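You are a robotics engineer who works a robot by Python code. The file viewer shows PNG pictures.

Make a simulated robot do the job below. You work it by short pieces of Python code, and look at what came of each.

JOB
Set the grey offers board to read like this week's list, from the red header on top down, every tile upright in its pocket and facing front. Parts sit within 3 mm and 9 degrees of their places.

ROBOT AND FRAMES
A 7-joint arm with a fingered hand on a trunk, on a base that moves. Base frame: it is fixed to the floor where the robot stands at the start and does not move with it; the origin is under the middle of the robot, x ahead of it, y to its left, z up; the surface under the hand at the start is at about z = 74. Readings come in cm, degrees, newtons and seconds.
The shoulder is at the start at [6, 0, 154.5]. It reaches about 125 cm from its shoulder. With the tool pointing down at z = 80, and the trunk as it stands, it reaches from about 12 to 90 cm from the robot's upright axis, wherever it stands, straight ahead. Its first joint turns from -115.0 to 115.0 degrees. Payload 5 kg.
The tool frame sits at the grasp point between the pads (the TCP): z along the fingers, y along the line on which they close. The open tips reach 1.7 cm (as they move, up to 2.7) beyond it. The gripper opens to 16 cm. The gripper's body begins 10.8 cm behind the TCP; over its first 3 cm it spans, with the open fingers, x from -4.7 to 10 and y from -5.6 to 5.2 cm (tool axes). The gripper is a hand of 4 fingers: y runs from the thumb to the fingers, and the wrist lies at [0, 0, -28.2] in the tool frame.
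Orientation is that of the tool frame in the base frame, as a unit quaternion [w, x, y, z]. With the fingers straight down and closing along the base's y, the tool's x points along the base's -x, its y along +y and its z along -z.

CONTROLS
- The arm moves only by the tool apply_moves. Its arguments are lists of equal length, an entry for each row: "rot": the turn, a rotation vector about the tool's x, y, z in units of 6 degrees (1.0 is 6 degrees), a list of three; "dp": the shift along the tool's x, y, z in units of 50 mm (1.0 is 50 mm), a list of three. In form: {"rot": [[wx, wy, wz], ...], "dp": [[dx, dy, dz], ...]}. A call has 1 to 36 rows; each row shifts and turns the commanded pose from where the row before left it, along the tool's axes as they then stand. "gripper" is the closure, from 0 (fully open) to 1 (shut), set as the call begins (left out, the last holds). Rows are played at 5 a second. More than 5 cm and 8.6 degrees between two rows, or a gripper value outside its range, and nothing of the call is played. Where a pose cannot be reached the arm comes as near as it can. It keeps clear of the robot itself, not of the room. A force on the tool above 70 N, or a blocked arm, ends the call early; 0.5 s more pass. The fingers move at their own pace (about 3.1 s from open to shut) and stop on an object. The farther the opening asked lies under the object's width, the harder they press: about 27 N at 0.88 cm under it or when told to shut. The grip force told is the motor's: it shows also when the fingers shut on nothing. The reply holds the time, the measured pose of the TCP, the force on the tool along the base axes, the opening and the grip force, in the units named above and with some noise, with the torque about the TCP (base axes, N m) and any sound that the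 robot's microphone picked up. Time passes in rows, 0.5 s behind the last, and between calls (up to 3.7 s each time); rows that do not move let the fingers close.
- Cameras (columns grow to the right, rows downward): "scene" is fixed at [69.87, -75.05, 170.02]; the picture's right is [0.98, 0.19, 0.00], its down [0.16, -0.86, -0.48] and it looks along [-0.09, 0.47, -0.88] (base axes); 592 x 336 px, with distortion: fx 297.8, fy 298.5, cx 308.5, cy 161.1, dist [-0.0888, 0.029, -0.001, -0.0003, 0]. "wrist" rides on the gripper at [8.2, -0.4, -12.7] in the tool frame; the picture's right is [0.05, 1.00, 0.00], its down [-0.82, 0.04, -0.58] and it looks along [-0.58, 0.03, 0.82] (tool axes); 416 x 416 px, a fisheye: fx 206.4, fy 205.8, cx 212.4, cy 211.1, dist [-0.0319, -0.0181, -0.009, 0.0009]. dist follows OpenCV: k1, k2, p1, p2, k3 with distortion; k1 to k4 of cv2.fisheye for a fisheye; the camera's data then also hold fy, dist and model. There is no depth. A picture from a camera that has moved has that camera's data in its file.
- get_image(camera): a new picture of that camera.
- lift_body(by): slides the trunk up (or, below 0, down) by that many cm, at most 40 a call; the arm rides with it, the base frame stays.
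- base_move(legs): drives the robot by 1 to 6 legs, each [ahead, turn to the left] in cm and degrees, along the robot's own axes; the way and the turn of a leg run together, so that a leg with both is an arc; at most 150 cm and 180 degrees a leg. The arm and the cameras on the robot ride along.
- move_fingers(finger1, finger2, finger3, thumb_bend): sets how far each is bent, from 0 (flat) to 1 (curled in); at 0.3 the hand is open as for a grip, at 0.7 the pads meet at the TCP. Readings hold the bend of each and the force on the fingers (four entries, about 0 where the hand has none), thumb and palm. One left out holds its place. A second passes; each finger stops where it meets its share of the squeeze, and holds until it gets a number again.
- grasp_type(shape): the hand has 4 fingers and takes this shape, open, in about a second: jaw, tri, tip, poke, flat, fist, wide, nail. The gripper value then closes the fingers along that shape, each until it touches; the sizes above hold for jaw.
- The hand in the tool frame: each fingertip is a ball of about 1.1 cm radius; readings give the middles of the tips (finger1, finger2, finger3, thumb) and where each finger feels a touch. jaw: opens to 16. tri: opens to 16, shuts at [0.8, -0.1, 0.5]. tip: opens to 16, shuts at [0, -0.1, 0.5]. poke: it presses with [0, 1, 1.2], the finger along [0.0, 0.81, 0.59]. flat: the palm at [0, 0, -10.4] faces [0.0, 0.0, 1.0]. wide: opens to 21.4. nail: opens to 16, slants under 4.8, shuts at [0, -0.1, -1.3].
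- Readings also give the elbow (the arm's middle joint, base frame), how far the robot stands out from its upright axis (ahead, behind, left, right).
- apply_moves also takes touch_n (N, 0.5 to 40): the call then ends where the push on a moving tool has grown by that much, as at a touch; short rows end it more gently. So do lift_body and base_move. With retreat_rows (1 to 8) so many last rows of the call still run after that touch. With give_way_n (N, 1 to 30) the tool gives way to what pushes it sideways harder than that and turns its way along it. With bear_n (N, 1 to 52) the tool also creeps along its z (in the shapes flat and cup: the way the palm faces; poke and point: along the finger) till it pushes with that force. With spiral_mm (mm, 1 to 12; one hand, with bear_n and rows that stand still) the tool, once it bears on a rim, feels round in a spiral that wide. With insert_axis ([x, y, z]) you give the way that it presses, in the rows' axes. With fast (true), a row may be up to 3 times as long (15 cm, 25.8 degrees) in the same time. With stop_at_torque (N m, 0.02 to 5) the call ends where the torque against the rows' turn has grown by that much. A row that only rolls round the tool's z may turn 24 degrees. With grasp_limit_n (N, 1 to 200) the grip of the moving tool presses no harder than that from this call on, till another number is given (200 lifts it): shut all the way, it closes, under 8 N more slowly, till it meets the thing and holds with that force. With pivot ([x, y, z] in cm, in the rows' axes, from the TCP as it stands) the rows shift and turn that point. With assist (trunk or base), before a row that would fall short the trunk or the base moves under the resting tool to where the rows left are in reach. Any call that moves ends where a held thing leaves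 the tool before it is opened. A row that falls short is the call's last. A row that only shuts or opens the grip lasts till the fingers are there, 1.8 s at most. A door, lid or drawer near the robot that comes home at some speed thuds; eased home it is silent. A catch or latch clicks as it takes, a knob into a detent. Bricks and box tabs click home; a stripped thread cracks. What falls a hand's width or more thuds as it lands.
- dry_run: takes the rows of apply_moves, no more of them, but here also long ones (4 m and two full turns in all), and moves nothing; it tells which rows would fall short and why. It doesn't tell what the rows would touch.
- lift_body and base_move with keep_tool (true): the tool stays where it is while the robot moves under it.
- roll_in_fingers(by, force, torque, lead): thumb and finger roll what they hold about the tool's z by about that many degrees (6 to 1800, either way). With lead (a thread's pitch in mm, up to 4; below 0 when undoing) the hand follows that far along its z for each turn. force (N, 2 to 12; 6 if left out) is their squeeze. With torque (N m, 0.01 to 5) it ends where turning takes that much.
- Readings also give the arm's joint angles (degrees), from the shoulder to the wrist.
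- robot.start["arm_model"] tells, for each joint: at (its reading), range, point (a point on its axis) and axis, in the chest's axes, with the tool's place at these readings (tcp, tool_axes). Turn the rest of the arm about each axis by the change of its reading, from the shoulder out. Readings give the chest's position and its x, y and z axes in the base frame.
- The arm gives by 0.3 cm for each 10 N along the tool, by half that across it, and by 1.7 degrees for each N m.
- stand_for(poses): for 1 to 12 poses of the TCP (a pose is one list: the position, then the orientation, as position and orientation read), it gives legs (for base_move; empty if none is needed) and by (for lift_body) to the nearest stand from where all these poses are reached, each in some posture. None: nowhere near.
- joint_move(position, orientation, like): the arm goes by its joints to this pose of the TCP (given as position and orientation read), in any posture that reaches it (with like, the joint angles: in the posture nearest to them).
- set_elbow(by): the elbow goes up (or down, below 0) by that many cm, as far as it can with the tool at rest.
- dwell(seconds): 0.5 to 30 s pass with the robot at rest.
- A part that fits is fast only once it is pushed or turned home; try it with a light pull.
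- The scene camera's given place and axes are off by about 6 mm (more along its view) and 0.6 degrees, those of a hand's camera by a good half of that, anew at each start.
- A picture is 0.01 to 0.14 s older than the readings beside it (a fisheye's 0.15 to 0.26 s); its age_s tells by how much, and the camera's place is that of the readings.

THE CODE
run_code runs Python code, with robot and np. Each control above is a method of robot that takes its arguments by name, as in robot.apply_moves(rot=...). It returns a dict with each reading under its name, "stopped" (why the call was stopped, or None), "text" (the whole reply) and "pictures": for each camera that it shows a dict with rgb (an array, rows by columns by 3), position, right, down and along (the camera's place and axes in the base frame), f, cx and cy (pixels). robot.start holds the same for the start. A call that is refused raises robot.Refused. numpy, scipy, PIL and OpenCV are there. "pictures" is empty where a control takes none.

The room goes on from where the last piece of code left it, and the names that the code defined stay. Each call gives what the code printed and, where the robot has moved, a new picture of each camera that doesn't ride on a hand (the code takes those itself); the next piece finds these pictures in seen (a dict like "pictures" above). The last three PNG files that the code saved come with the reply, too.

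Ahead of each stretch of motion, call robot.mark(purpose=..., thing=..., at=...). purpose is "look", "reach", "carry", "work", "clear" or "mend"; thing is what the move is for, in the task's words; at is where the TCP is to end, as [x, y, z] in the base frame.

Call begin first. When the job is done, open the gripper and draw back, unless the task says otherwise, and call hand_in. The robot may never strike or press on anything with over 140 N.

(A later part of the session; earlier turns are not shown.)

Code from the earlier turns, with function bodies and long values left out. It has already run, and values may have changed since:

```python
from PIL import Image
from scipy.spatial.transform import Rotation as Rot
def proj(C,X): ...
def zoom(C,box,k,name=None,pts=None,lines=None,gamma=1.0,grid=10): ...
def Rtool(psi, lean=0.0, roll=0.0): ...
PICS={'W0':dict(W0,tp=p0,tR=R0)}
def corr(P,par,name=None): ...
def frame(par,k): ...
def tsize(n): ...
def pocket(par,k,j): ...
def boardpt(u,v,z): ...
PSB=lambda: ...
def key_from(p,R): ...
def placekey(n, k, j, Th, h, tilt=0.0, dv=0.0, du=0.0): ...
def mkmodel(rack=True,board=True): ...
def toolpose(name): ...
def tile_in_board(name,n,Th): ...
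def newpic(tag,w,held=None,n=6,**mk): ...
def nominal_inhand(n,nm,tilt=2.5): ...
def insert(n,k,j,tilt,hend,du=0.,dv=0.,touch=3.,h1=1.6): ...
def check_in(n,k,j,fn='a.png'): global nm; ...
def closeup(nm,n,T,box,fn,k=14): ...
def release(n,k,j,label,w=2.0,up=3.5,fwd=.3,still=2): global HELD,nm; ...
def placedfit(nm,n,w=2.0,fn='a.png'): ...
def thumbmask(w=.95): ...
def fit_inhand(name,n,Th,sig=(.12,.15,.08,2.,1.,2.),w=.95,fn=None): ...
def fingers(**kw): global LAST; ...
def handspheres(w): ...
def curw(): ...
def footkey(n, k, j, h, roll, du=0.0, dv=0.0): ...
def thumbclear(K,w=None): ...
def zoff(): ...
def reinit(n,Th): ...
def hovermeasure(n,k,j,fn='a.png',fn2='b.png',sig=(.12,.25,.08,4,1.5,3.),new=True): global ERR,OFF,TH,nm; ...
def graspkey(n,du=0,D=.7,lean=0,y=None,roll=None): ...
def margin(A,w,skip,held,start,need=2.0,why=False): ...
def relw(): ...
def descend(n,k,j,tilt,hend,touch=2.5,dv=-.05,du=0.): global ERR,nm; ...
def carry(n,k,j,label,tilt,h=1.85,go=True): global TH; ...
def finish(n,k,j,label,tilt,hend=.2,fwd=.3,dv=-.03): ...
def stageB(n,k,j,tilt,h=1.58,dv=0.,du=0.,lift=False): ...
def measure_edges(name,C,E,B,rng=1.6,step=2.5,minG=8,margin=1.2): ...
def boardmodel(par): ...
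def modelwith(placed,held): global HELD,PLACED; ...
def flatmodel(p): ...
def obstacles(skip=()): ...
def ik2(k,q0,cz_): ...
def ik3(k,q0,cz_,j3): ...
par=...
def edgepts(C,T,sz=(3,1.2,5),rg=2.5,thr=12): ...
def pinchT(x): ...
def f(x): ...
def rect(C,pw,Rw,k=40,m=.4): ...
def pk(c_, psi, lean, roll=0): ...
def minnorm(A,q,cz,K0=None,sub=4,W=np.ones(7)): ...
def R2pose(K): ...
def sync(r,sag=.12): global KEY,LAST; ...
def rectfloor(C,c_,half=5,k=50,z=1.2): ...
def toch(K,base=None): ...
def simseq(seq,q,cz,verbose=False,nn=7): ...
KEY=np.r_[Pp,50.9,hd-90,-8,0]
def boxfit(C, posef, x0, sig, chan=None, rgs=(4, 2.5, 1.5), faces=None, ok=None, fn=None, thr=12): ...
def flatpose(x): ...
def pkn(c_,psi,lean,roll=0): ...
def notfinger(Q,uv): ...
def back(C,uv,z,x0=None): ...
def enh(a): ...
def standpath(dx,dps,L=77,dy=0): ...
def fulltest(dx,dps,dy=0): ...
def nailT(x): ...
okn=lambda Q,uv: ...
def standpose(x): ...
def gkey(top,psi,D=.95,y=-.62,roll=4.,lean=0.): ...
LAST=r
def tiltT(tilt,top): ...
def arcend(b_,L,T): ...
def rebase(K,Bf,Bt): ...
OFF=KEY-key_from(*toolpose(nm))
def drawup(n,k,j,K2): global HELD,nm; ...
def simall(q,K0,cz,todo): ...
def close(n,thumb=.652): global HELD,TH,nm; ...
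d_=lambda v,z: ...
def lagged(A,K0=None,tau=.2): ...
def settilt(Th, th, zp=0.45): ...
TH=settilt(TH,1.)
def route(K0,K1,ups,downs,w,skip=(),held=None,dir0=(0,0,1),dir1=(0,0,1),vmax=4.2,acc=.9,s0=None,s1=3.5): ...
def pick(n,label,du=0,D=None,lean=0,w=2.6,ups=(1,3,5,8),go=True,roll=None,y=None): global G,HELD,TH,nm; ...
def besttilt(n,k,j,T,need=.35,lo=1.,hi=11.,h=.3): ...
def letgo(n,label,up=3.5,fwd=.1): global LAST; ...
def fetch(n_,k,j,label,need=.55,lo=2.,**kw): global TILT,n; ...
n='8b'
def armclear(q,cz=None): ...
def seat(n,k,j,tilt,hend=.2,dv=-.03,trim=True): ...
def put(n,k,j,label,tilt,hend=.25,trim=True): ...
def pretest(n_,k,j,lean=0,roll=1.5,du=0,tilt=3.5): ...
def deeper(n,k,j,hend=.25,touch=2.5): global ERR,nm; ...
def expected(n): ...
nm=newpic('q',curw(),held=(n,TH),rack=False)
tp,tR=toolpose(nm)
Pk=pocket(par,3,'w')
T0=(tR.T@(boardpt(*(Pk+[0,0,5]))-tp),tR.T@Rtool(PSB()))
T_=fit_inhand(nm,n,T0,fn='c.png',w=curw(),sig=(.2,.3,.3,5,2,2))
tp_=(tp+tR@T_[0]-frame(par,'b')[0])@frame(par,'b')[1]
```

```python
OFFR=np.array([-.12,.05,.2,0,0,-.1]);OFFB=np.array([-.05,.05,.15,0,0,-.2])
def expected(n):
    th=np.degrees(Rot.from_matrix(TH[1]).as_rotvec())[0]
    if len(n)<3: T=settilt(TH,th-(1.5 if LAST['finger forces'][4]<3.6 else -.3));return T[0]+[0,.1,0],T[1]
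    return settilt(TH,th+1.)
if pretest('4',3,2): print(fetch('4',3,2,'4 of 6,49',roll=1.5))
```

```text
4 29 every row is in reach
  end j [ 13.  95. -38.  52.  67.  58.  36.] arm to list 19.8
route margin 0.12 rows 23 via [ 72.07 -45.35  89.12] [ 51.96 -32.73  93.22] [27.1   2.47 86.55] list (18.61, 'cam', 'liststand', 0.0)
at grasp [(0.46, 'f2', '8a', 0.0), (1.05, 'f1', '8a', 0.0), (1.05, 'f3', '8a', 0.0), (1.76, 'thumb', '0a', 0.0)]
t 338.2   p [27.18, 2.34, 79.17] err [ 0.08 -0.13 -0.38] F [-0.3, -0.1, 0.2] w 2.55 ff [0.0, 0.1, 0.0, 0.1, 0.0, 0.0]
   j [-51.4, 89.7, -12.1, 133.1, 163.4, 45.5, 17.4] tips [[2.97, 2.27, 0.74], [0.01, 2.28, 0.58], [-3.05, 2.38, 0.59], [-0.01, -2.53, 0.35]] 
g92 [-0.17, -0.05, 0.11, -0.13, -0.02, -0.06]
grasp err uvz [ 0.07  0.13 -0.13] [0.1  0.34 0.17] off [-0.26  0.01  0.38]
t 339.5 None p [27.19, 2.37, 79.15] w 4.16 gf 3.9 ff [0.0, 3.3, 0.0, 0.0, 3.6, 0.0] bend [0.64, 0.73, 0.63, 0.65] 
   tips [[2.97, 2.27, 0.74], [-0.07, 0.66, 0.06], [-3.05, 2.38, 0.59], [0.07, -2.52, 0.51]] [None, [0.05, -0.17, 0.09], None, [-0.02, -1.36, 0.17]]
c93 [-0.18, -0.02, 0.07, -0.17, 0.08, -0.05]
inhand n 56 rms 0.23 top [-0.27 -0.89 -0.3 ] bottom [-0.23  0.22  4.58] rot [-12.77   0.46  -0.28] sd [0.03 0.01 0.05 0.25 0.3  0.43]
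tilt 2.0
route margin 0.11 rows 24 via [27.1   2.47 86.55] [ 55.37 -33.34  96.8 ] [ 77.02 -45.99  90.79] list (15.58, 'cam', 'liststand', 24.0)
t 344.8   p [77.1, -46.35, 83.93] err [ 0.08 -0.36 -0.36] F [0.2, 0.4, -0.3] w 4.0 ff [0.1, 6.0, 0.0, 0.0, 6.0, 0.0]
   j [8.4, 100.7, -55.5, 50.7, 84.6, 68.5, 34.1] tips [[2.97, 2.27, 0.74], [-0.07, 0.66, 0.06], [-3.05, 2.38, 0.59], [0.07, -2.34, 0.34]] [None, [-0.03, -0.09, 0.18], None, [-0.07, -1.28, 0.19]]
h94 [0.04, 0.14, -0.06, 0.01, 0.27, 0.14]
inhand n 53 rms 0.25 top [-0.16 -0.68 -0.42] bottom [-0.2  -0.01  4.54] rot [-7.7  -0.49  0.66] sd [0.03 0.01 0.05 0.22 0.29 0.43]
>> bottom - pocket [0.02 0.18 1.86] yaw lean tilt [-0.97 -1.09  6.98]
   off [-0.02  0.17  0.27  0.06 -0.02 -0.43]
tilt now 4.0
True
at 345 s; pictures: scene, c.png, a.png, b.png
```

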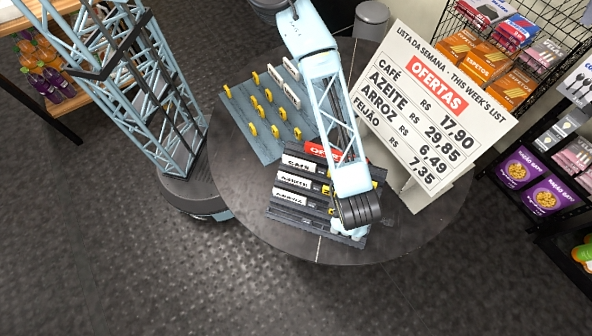

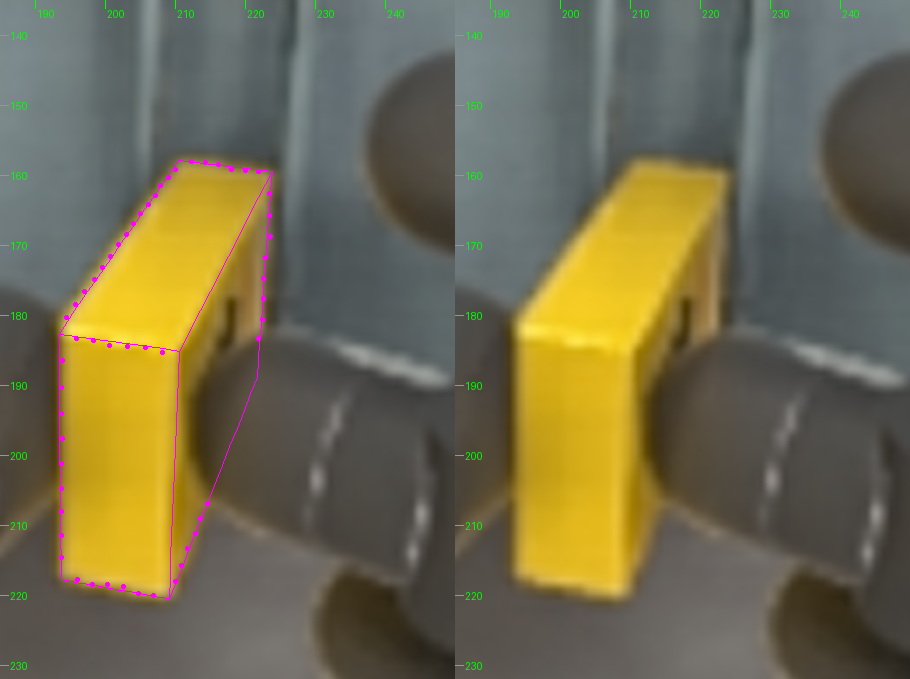

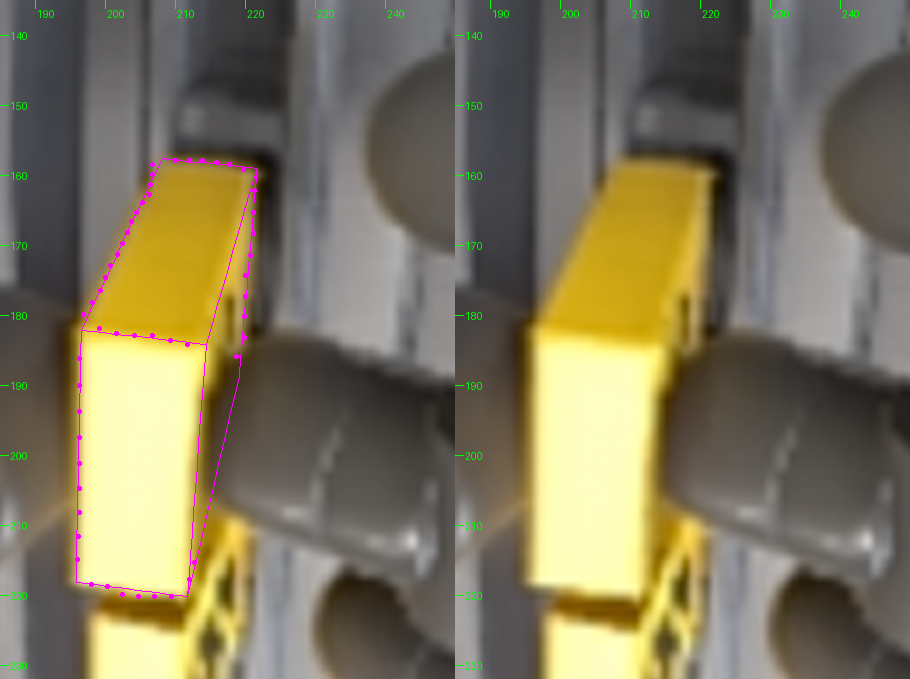

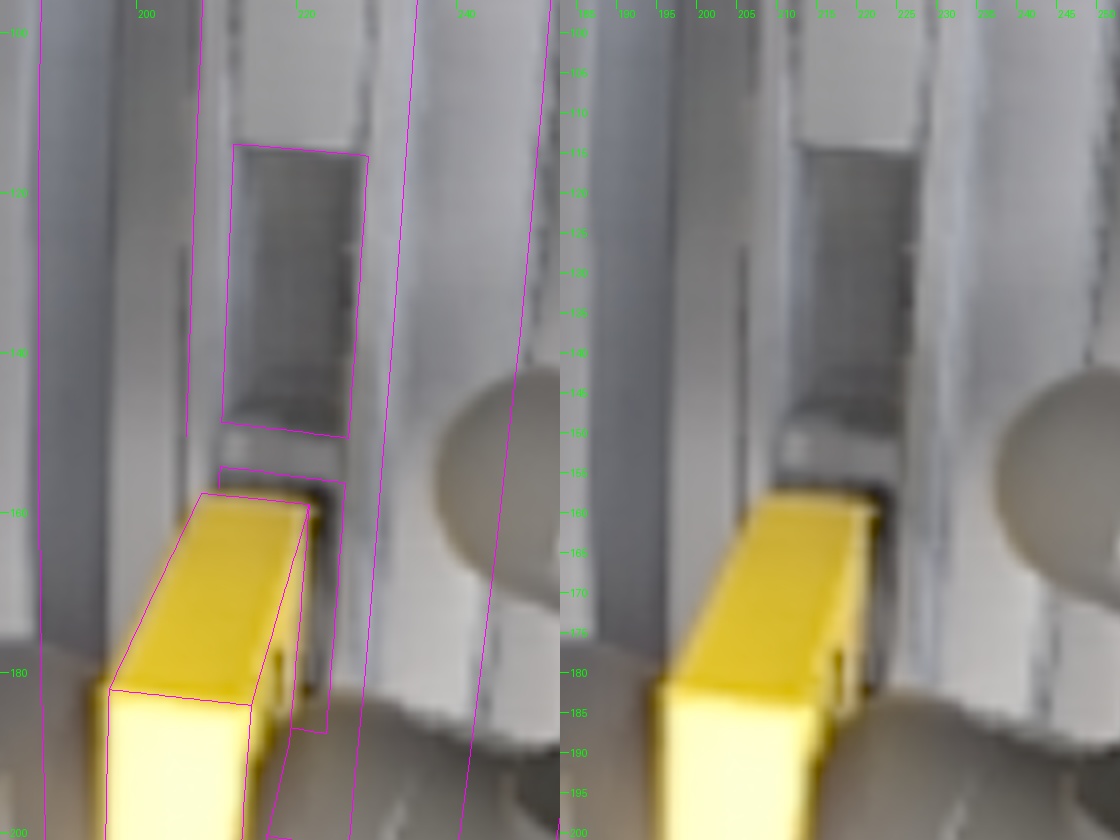

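```python
print(armclear(np.array(LAST['joint angles'])))
def seat(n,k,j,tilt,hend=.2,dv=-.05,trim=True):
    if trim and (abs(ERR[0])>.15 or abs(ERR[1]-dv)>.13 or abs(ERR[5]-tilt)>2.5 or abs(ERR[3])>(2.2 if len(n)<3 else .9) or abs(ERR[4])>1.5):
        stageB(n,k,j,tilt,dv=dv)
    if abs(ERR[0])>.21 or abs(ERR[1]-dv)>.18 or abs(ERR[5]-tilt)>3: print('not aligned');return False
    r,ok=descend(n,k,j,tilt,hend,dv=-.07,touch=3.);print('in' if ok else 'NOT in');return ok
print(put(n,3,2,'4 of 6,49',4.3))
```

```text
{'upper': 31.2, 'fore': 25.8, 'wrist': 20.3}
stage B step [-0.09 -0.   -0.24  1.11  1.08 -2.7 ]
t 346.0   p [76.99, -46.4, 83.65] err [ 0.06 -0.4  -0.4 ] F [-0.1, -0.3, -0.2] w 4.0 ff [0.0, 6.0, 0.1, 0.0, 6.0, 0.1]
   j [6.5, 100.2, -55.6, 53.6, 84.9, 65.8, 32.2] tips [[2.97, 2.27, 0.74], [-0.07, 0.66, 0.06], [-3.05, 2.38, 0.59], [0.07, -2.34, 0.34]] [None, [-0.02, -0.12, 0.21], None, [-0.06, -1.29, 0.14]]
h95 [0.16, 0.25, -0.0, -0.35, 0.16, 0.18]
inhand n 51 rms 0.28 top [-0.11 -0.74 -0.48] bottom [-0.18 -0.07  4.48] rot [-7.68 -0.55  4.06] sd [0.03 0.01 0.05 0.26 0.27 0.49]
>> bottom - pocket [-0.04 -0.02  1.59] yaw lean tilt [-3.3  -0.38  4.53]
   off [ 0.05  0.2   0.33 -0.05 -0.21 -0.62]
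first step [ 0.06 -0.03 -0.19  3.35  0.37 -0.25] end clearance [(0.66, 'thumb', 'P8b', 0.0), (1.16, 'thumb', 'board6', 0.0), (1.28, 'thumb', 'board7', 0.0)]
t 347.4 STOP: stopped in row 5: the force on the tool changed by as much as was aske p [76.88, -46.34, 83.26] err [-0.12 -0.32 -0.01] F [0.3, 0.5, 0.3] w 4.2 ff [0.1, 2.6, 0.0, 0.0, 2.8, 0.0]
   j [6.5, 100.4, -55.2, 53.4, 84.6, 65.0, 29.3] tips [[2.97, 2.27, 0.74], [0.01, 0.52, -0.03], [-3.05, 2.38, 0.59], [-0.04, -2.51, 0.62]] [None, [0.0, -0.44, 0.2], None, [-0.04, -1.59, 0.21]]
i96 [-0.09, 0.2, 0.07, -0.29, 0.2, 0.17]
>> foot - pocket [0.04 0.01 1.11] yaw lean tilt [-0.11  0.38  3.97]
   top face shift px [-4.2  -0.29]
NOT in
False
at 347 s; pictures: scene, a.png, b.png
```

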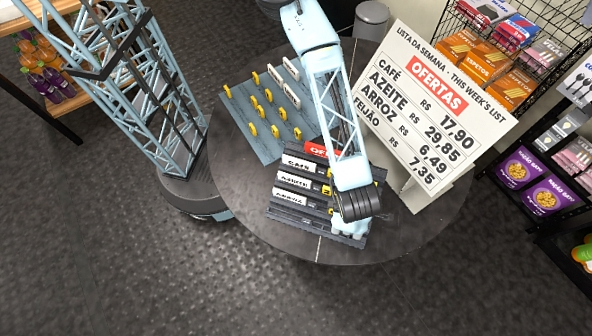

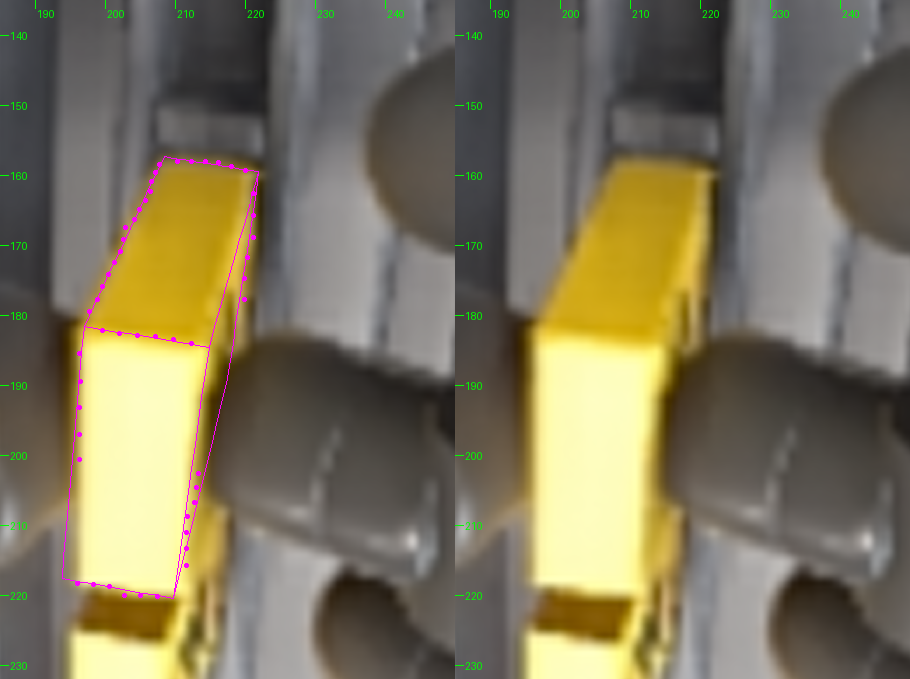

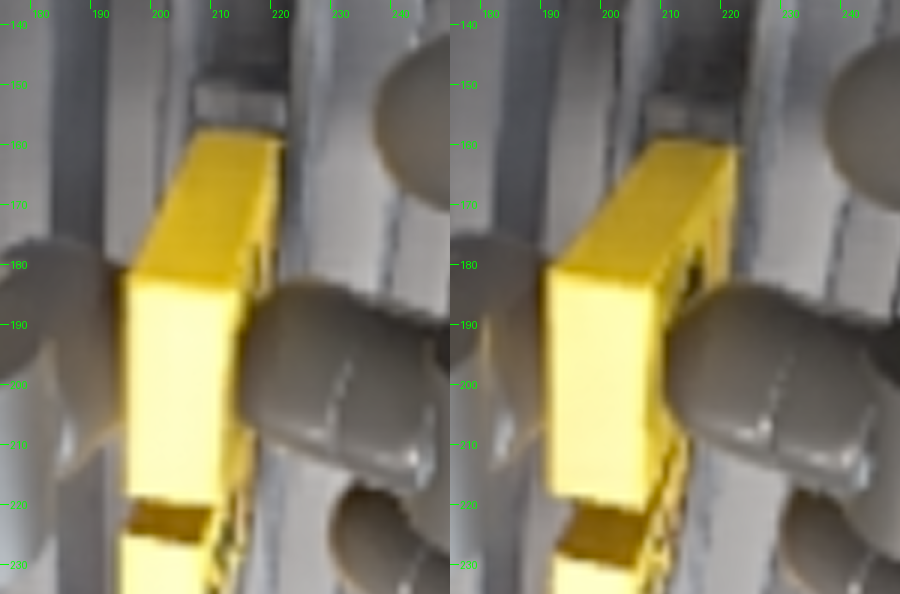

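```python
T0=tiltT(-13,[-.13,-.95,-.45])
P_=PICS[nm];T_=fit_inhand(nm,n,T0,fn='a.png',w=curw(),sig=(.12,.25,.1,4,1.5,.8))
pb,ang=tile_in_board(nm,n,T_);print(pb-pocket(par,3,2),ang)
nm=newpic('h',curw(),held=(n,T_),n=8,rack=False)
T_=fit_inhand(nm,n,T_,fn='c.png',w=curw(),sig=(.12,.25,.1,4,1.5,.8));pb,ang=tile_in_board(nm,n,T_);print(pb-pocket(par,3,2),ang)
uv=proj(corr(PICS[nm],par,nm),boardpt(*(pocket(par,3,2)+[1.5,0,1.2])));closeup(nm,n,T_,(int(uv[0])-35,int(uv[1])-40,int(uv[0])+35,int(uv[1])+65),'b.png',8)
print(LAST['finger forces'],LAST['contact_force'])
```

```text
inhand n 54 rms 0.23 top [-0.15 -1.   -0.43] bottom [-0.34  0.11  4.44] rot [-12.86  -2.1    0.51] sd [0.03 0.01 0.05 0.25 0.28 0.42]
[-0.1  -0.18  1.1 ] [ 3.5  -0.65 -1.27]
h97 [-0.1, 0.2, 0.07, -0.29, 0.18, 0.16]
inhand n 54 rms 0.23 top [-0.13 -1.01 -0.46] bottom [-0.33  0.1   4.41] rot [-12.87  -2.31   0.78] sd [0.03 0.01 0.05 0.24 0.27 0.43]
[-0.09 -0.18  1.13] [ 3.26 -0.88 -1.3 ]
[0.1, 2.6, 0.0, 0.0, 2.8, 0.0] [0.3, 0.5, 0.3]
at 347 s; pictures: a.png, c.png, b.png
```

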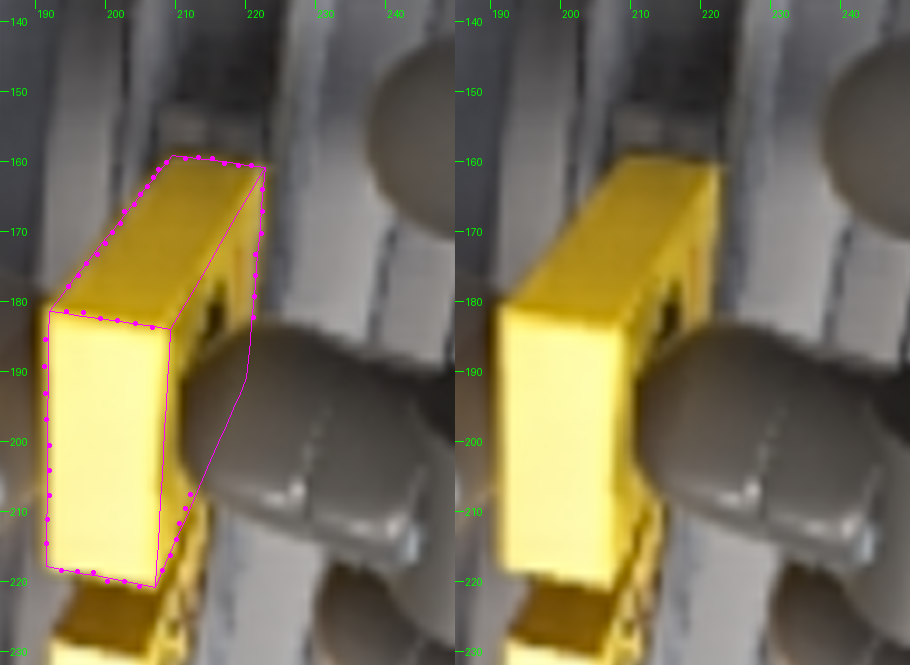

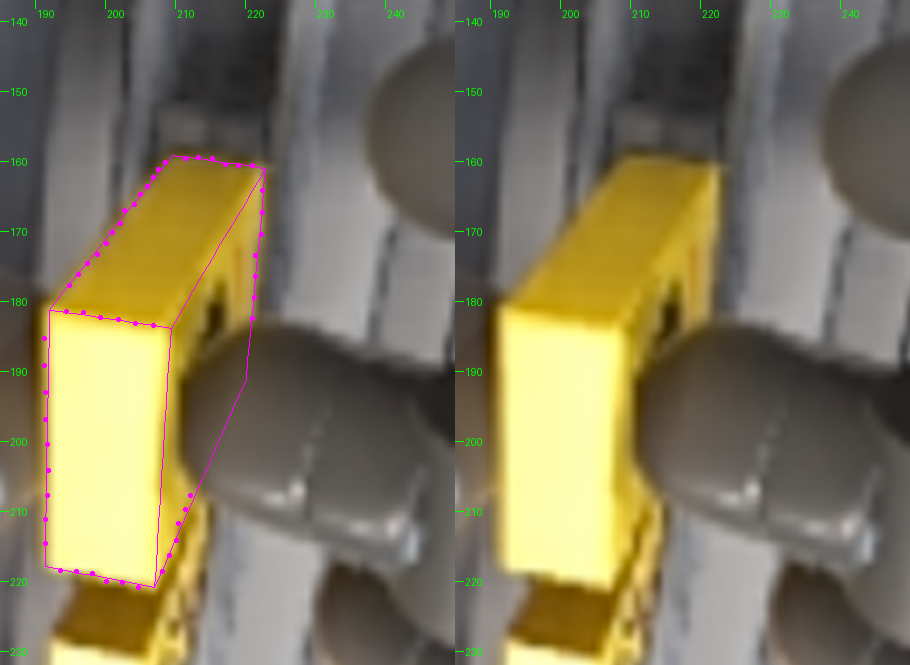

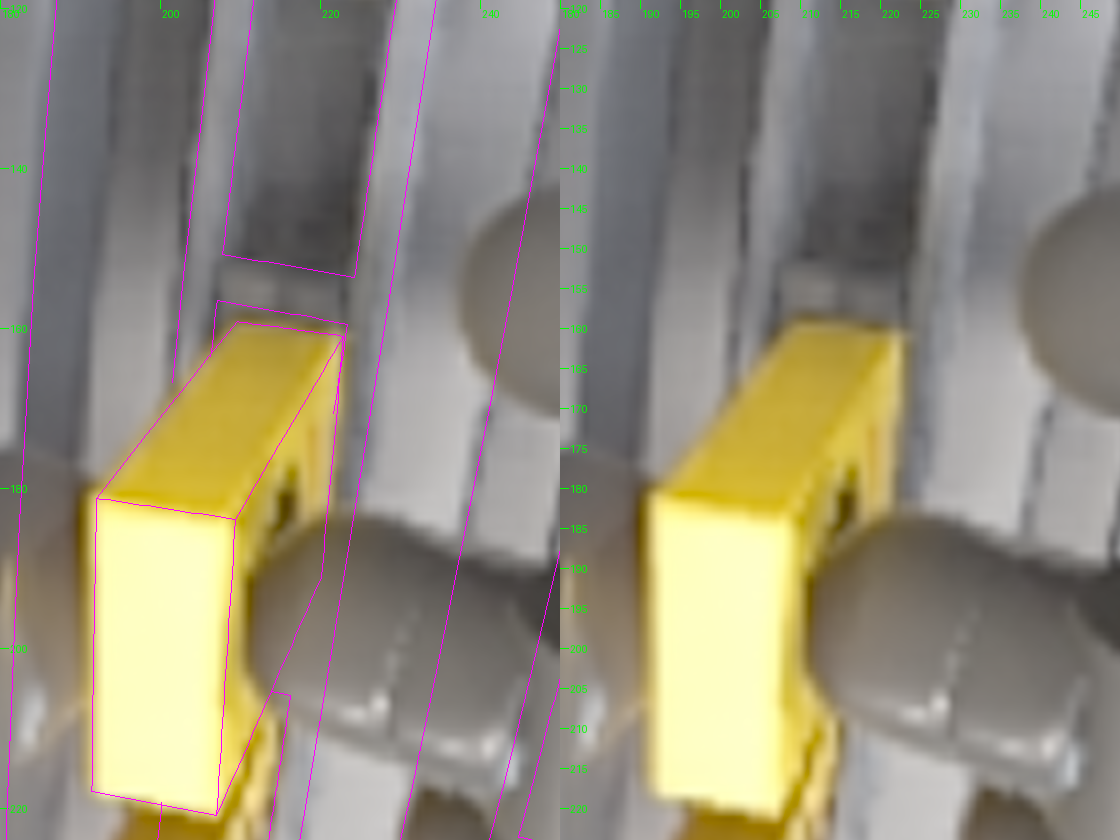

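```python
def hovermeasure(n,k,j,fn='a.png',fn2='b.png',new=True):
    global TH,OFF,nm,ERR
    TH=reinit(n,TH);dig=len(n)<3;sig=(.12,.25,.08,4,1.5,.8 if dig else 3.)
    if dig:
        rv=np.degrees(Rot.from_matrix(TH[1]).as_rotvec());rv[2]=.2;TH=(TH[0],Rot.from_rotvec(np.radians(rv)).as_matrix())
    if new: nm=newpic('h',curw(),held=(n,TH),n=8,rack=False)
    TH=fit_inhand(nm,n,TH,fn=fn,w=curw(),sig=sig)
    if dig and abs(np.degrees(Rot.from_matrix(TH[1]).as_rotvec())[2])>1.6: print('!!! yaw suspicious')
    pb,ang=tile_in_board(nm,n,TH);ERR=np.r_[pb-pocket(par,k,j),ang];print('>> bottom - pocket',ERR[:3],'yaw lean tilt',ang)
    OFF=KEY-key_from(*toolpose(nm));print('   off',OFF)
    if fn2:
        tp,tR=toolpose(nm);uv=proj(corr(PICS[nm],par,nm),boardpt(*(pocket(par,k,j)+[tsize(n)[0]/2,0,1.2])));closeup(nm,n,TH,(int(uv[0])-35,int(uv[1])-60,int(uv[0])+35,int(uv[1])+45),fn2,8)
TH=T_;OFF=KEY-key_from(*toolpose(nm));print(OFF)
robot.mark(purpose='mend',thing='4 of 6,49',at=(KEY[:3]-[0,0,.9]).tolist())
r=stageB(n,3,2,0.,h=1.65,dv=-.05,lift=True)
```

```text
[ 0.03  0.1   0.02  0.01 -0.58 -0.25]
stage B step [-0.01  0.02  0.4  -3.06  0.92  1.28]
t 349.1   p [76.99, -46.34, 83.6] err [ 0.   -0.34 -0.07] F [-0.6, -0.2, 0.4] w 4.08 ff [0.1, 5.8, 0.0, 0.0, 5.8, 0.1]
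   j [6.8, 99.5, -54.1, 54.9, 85.6, 65.0, 30.2] tips [[2.97, 2.27, 0.74], [-0.02, 0.54, -0.02], [-3.05, 2.38, 0.59], [-0.04, -2.42, 0.57]] [None, [0.01, -0.28, 0.21], None, [0.02, -1.42, 0.4]]
h98 [-0.04, 0.08, 0.04, -0.16, 0.21, 0.17]
inhand n 50 rms 0.18 top [-0.1  -1.19 -0.42] bottom [-0.29  0.37  4.32] rot [-18.18  -2.16   0.26] sd [0.03 0.01 0.05 0.26 0.27 0.42]
>> bottom - pocket [ 0.01 -0.33  1.68] yaw lean tilt [ 0.4  -0.19 -5.13]
   off [ 0.04  0.11 -0.09  0.12 -0.17 -0.44]
at 349 s; pictures: scene, a.png, b.png
```

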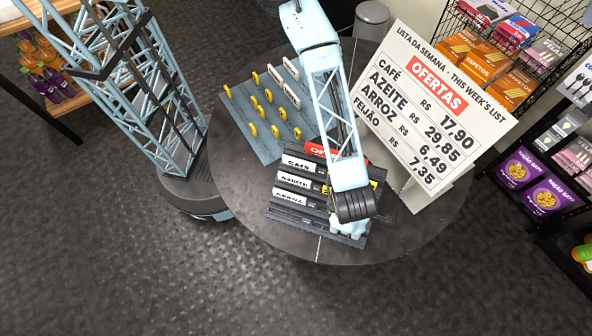

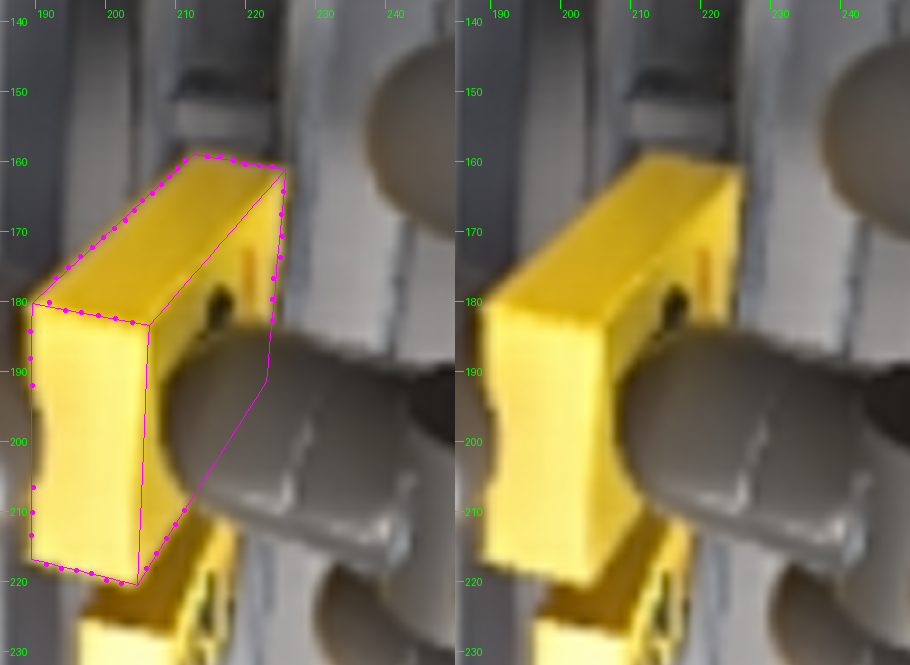

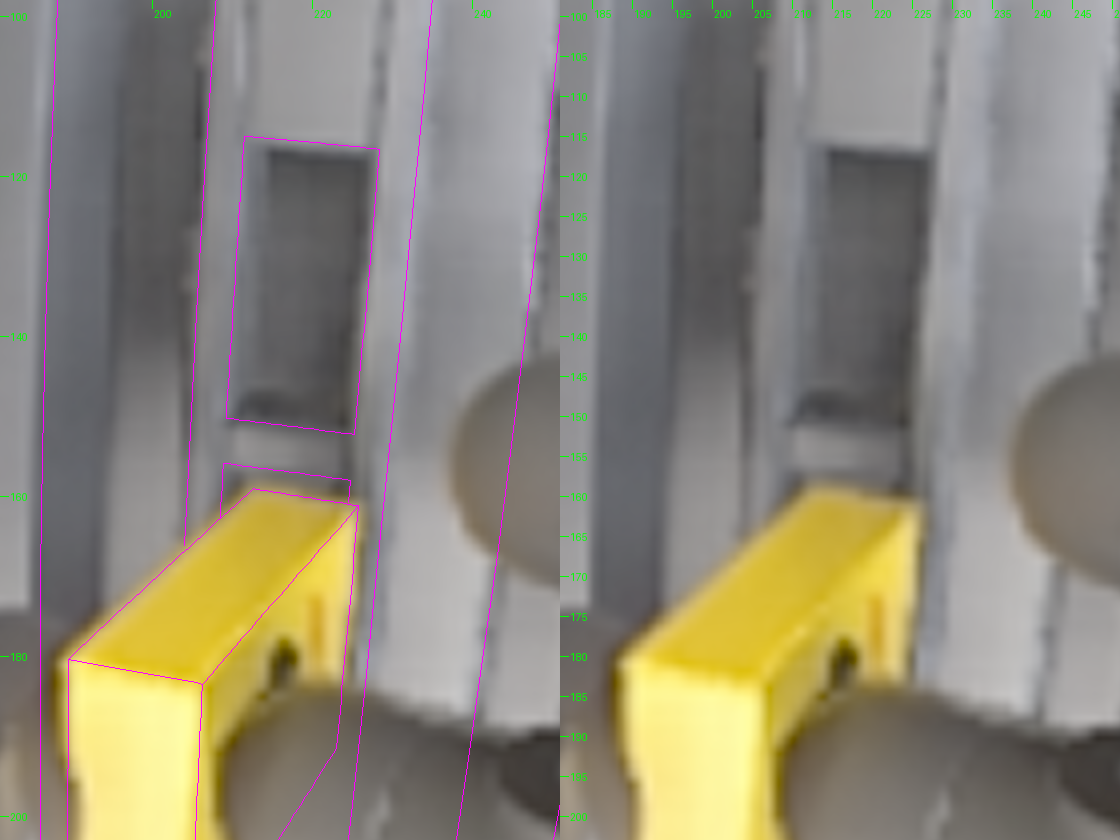

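```python
for t_ in (-2,-1,0): print(t_,thumbclear(placekey(n,3,2,TH,.25,t_)))
r=stageB(n,3,2,-1.,h=1.55,dv=-.04)
```

```text
-2 [(0.75, 'thumb', 'P8b', 0.0), (1.09, 'thumb', 'board7', 0.0), (1.14, 'thumb', 'board6', 0.0)]
-1 [(0.89, 'thumb', 'P8b', 0.0), (1.17, 'thumb', 'board7', 0.0), (1.2, 'thumb', 'board6', 0.0)]
0 [(1.03, 'thumb', 'P8b', 0.0), (1.25, 'thumb', 'board6', 0.0), (1.25, 'thumb', 'board7', 0.0)]
stage B step [-0.03 -0.01 -0.13 -0.33  0.24  4.12]
t 350.8   p [76.94, -46.26, 83.62] err [-0.02 -0.25  0.08] F [-0.2, 0.1, 0.1] w 3.99 ff [0.0, 7.3, 0.1, 0.1, 7.1, 0.1]
   j [9.9, 99.9, -52.6, 51.6, 85.6, 67.9, 30.0] tips [[2.97, 2.27, 0.74], [0.03, 0.56, 0.03], [-3.05, 2.38, 0.59], [0.05, -2.22, 0.58]] [None, [0.02, -0.23, 0.18], None, [-0.01, -1.44, 0.34]]
h99 [0.01, 0.21, 0.02, -0.3, 0.26, 0.19]
inhand n 50 rms 0.18 top [-0.05 -1.07 -0.47] bottom [-0.27  0.4   4.3 ] rot [-17.16  -2.5    0.42] sd [0.03 0.01 0.05 0.26 0.27 0.41]
>> bottom - pocket [ 0.05 -0.07  1.64] yaw lean tilt [ 0.29 -0.29  0.25]
   off [ 0.01  0.13 -0.11 -0.28 -0.25 -0.68]
at 351 s; pictures: scene, a.png, b.png
```

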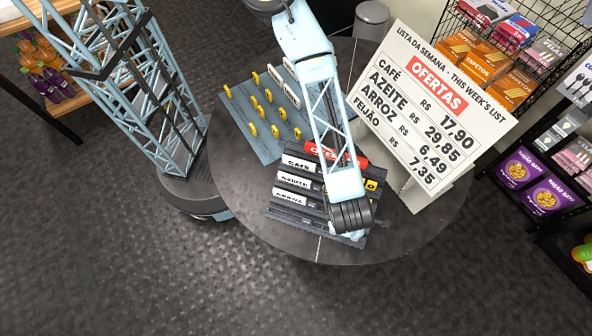

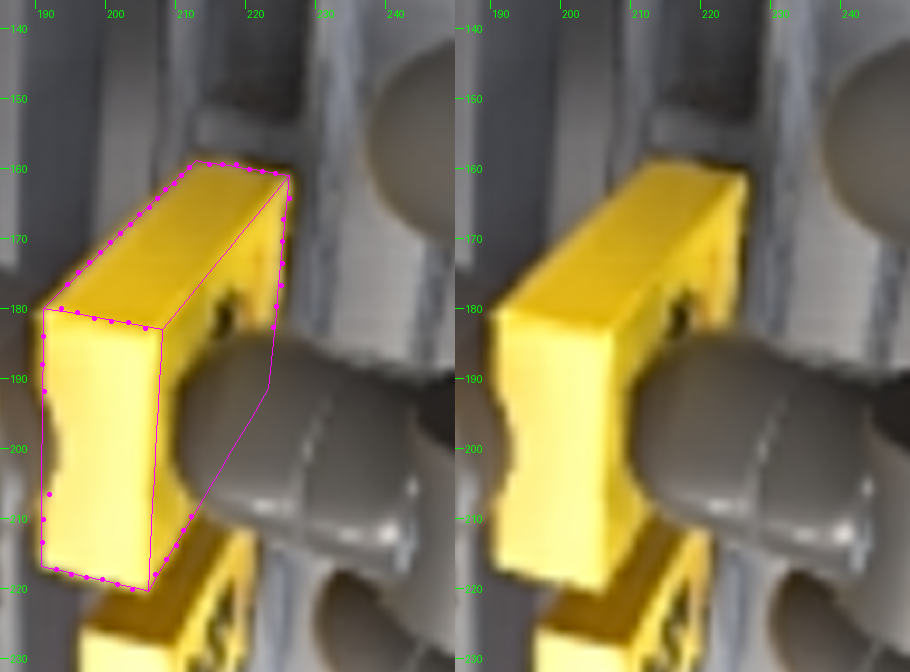

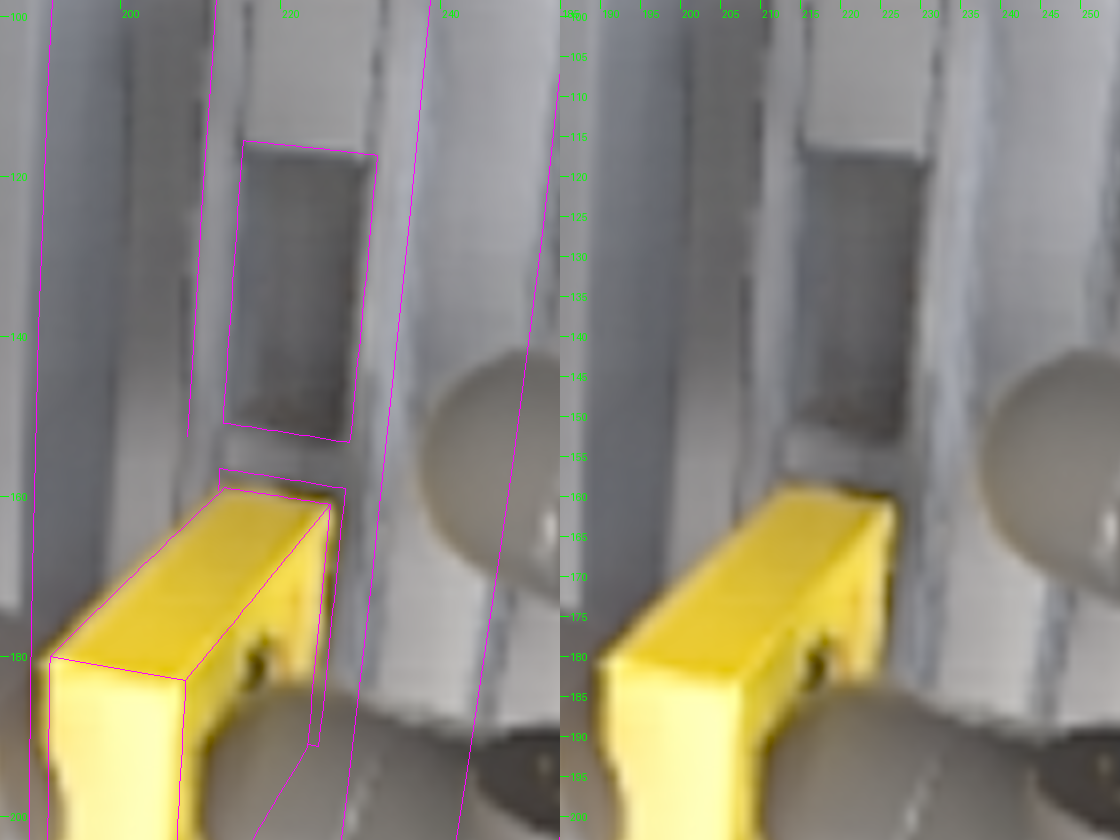

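```python
import inspect
robot.mark(purpose='carry',thing='4 of 6,49',at=[float(KEY[0]),float(KEY[1]),float(KEY[2]-1.4)])
ok=seat(n,3,2,0.,hend=.25,trim=False);print(ok)
```

```text
first step [-0.07  0.03 -0.2  -0.2   0.3  -0.26] end clearance [(1.03, 'thumb', 'P8b', 0.0), (1.23, 'thumb', 'board6', 0.0), (1.3, 'f3', 'P6b', 0.0)]
t 352.2 STOP: stopped in row 5: the force on the tool changed by as much as was aske p [76.92, -46.28, 83.06] err [ 0.03 -0.3   0.  ] F [0.3, -1.1, 3.0] w 4.07 ff [0.0, 6.2, 0.0, 0.0, 6.8, 0.0]
   j [9.9, 100.2, -52.2, 51.6, 85.6, 67.0, 30.2] tips [[2.97, 2.27, 0.74], [-0.03, 0.52, 0.05], [-3.05, 2.38, 0.59], [0.03, -2.45, 0.5]] [None, [0.09, -0.29, 0.11], None, [0.03, -1.45, 0.39]]
i100 [0.03, 0.1, 0.11, -0.23, 0.19, 0.02]
>> foot - pocket [ 0.01 -0.12  0.96] yaw lean tilt [-0.24 -0.07 -0.23]
   top face shift px [0.43 1.09]
NOT in
False
at 352 s; pictures: scene, b.png
```

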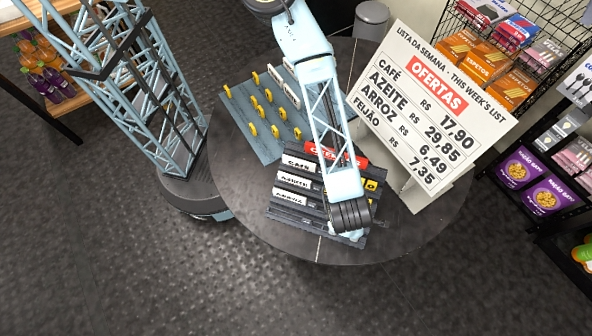

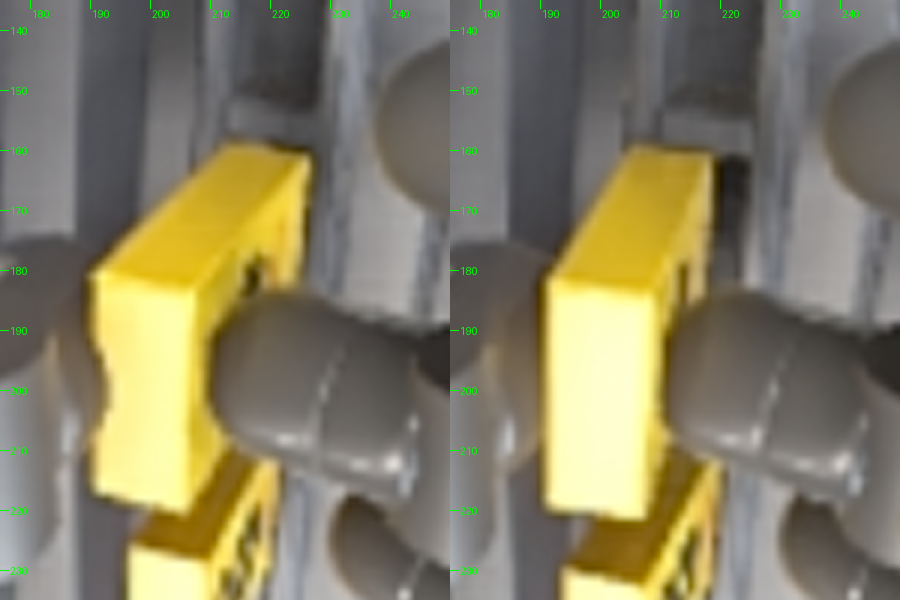

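```python
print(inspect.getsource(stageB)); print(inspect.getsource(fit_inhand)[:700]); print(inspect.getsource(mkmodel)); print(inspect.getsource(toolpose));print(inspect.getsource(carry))
for q in ('h95','i96','h99','i100'):
    print(q, [round(par[q+'.'+a],2) for a in ('tx','ty','tz','rx','ry','rz')])
Is=[zoom(PICS[q],(170,120,270,260),4.5,None,gamma=.6) for q in ('h95','i96','h99','i100')]
I=Image.new('RGB',(Is[0].width*4,Is[0].height))
for i,x in enumerate(Is): I.paste(x,(i*Is[0].width,0))
I.save('a.png')
zoom(PICS['i100'],(0,0,416,416),2.4,'c.png',gamma=.7)
```

```text
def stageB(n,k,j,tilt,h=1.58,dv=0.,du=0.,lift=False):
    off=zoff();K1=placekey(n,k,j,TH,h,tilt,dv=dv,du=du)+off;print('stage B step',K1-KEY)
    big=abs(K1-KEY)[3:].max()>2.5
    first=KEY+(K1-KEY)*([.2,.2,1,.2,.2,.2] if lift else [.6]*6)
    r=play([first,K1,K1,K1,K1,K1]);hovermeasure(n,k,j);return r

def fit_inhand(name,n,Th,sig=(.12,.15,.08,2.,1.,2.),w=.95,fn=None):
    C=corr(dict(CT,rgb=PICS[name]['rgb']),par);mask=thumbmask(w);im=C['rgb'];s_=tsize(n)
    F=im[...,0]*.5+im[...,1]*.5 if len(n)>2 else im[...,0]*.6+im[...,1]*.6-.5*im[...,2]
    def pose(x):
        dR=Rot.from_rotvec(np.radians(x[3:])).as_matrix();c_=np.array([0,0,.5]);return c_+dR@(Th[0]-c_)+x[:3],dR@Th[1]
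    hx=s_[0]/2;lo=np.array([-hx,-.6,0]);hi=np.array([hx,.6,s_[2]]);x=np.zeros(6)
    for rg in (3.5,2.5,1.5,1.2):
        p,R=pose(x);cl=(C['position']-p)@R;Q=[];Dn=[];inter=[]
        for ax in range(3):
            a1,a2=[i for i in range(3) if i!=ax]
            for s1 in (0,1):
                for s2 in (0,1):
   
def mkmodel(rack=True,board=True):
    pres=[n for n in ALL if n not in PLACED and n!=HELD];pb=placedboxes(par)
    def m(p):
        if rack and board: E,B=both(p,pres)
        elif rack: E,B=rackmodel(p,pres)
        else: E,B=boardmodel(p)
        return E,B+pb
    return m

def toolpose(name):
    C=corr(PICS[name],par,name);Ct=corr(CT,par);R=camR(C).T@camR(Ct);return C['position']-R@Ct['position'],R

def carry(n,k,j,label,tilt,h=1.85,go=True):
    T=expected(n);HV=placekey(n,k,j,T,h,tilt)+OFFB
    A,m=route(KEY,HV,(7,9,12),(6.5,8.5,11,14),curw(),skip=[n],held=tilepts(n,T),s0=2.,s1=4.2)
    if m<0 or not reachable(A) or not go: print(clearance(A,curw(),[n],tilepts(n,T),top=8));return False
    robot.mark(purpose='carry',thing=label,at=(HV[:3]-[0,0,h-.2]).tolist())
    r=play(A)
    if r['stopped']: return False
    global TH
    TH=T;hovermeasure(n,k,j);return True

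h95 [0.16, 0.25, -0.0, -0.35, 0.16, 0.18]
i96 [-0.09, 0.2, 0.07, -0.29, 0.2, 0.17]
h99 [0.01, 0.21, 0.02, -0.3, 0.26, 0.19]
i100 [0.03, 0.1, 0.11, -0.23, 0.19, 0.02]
at 352 s; pictures: a.png, c.png
```

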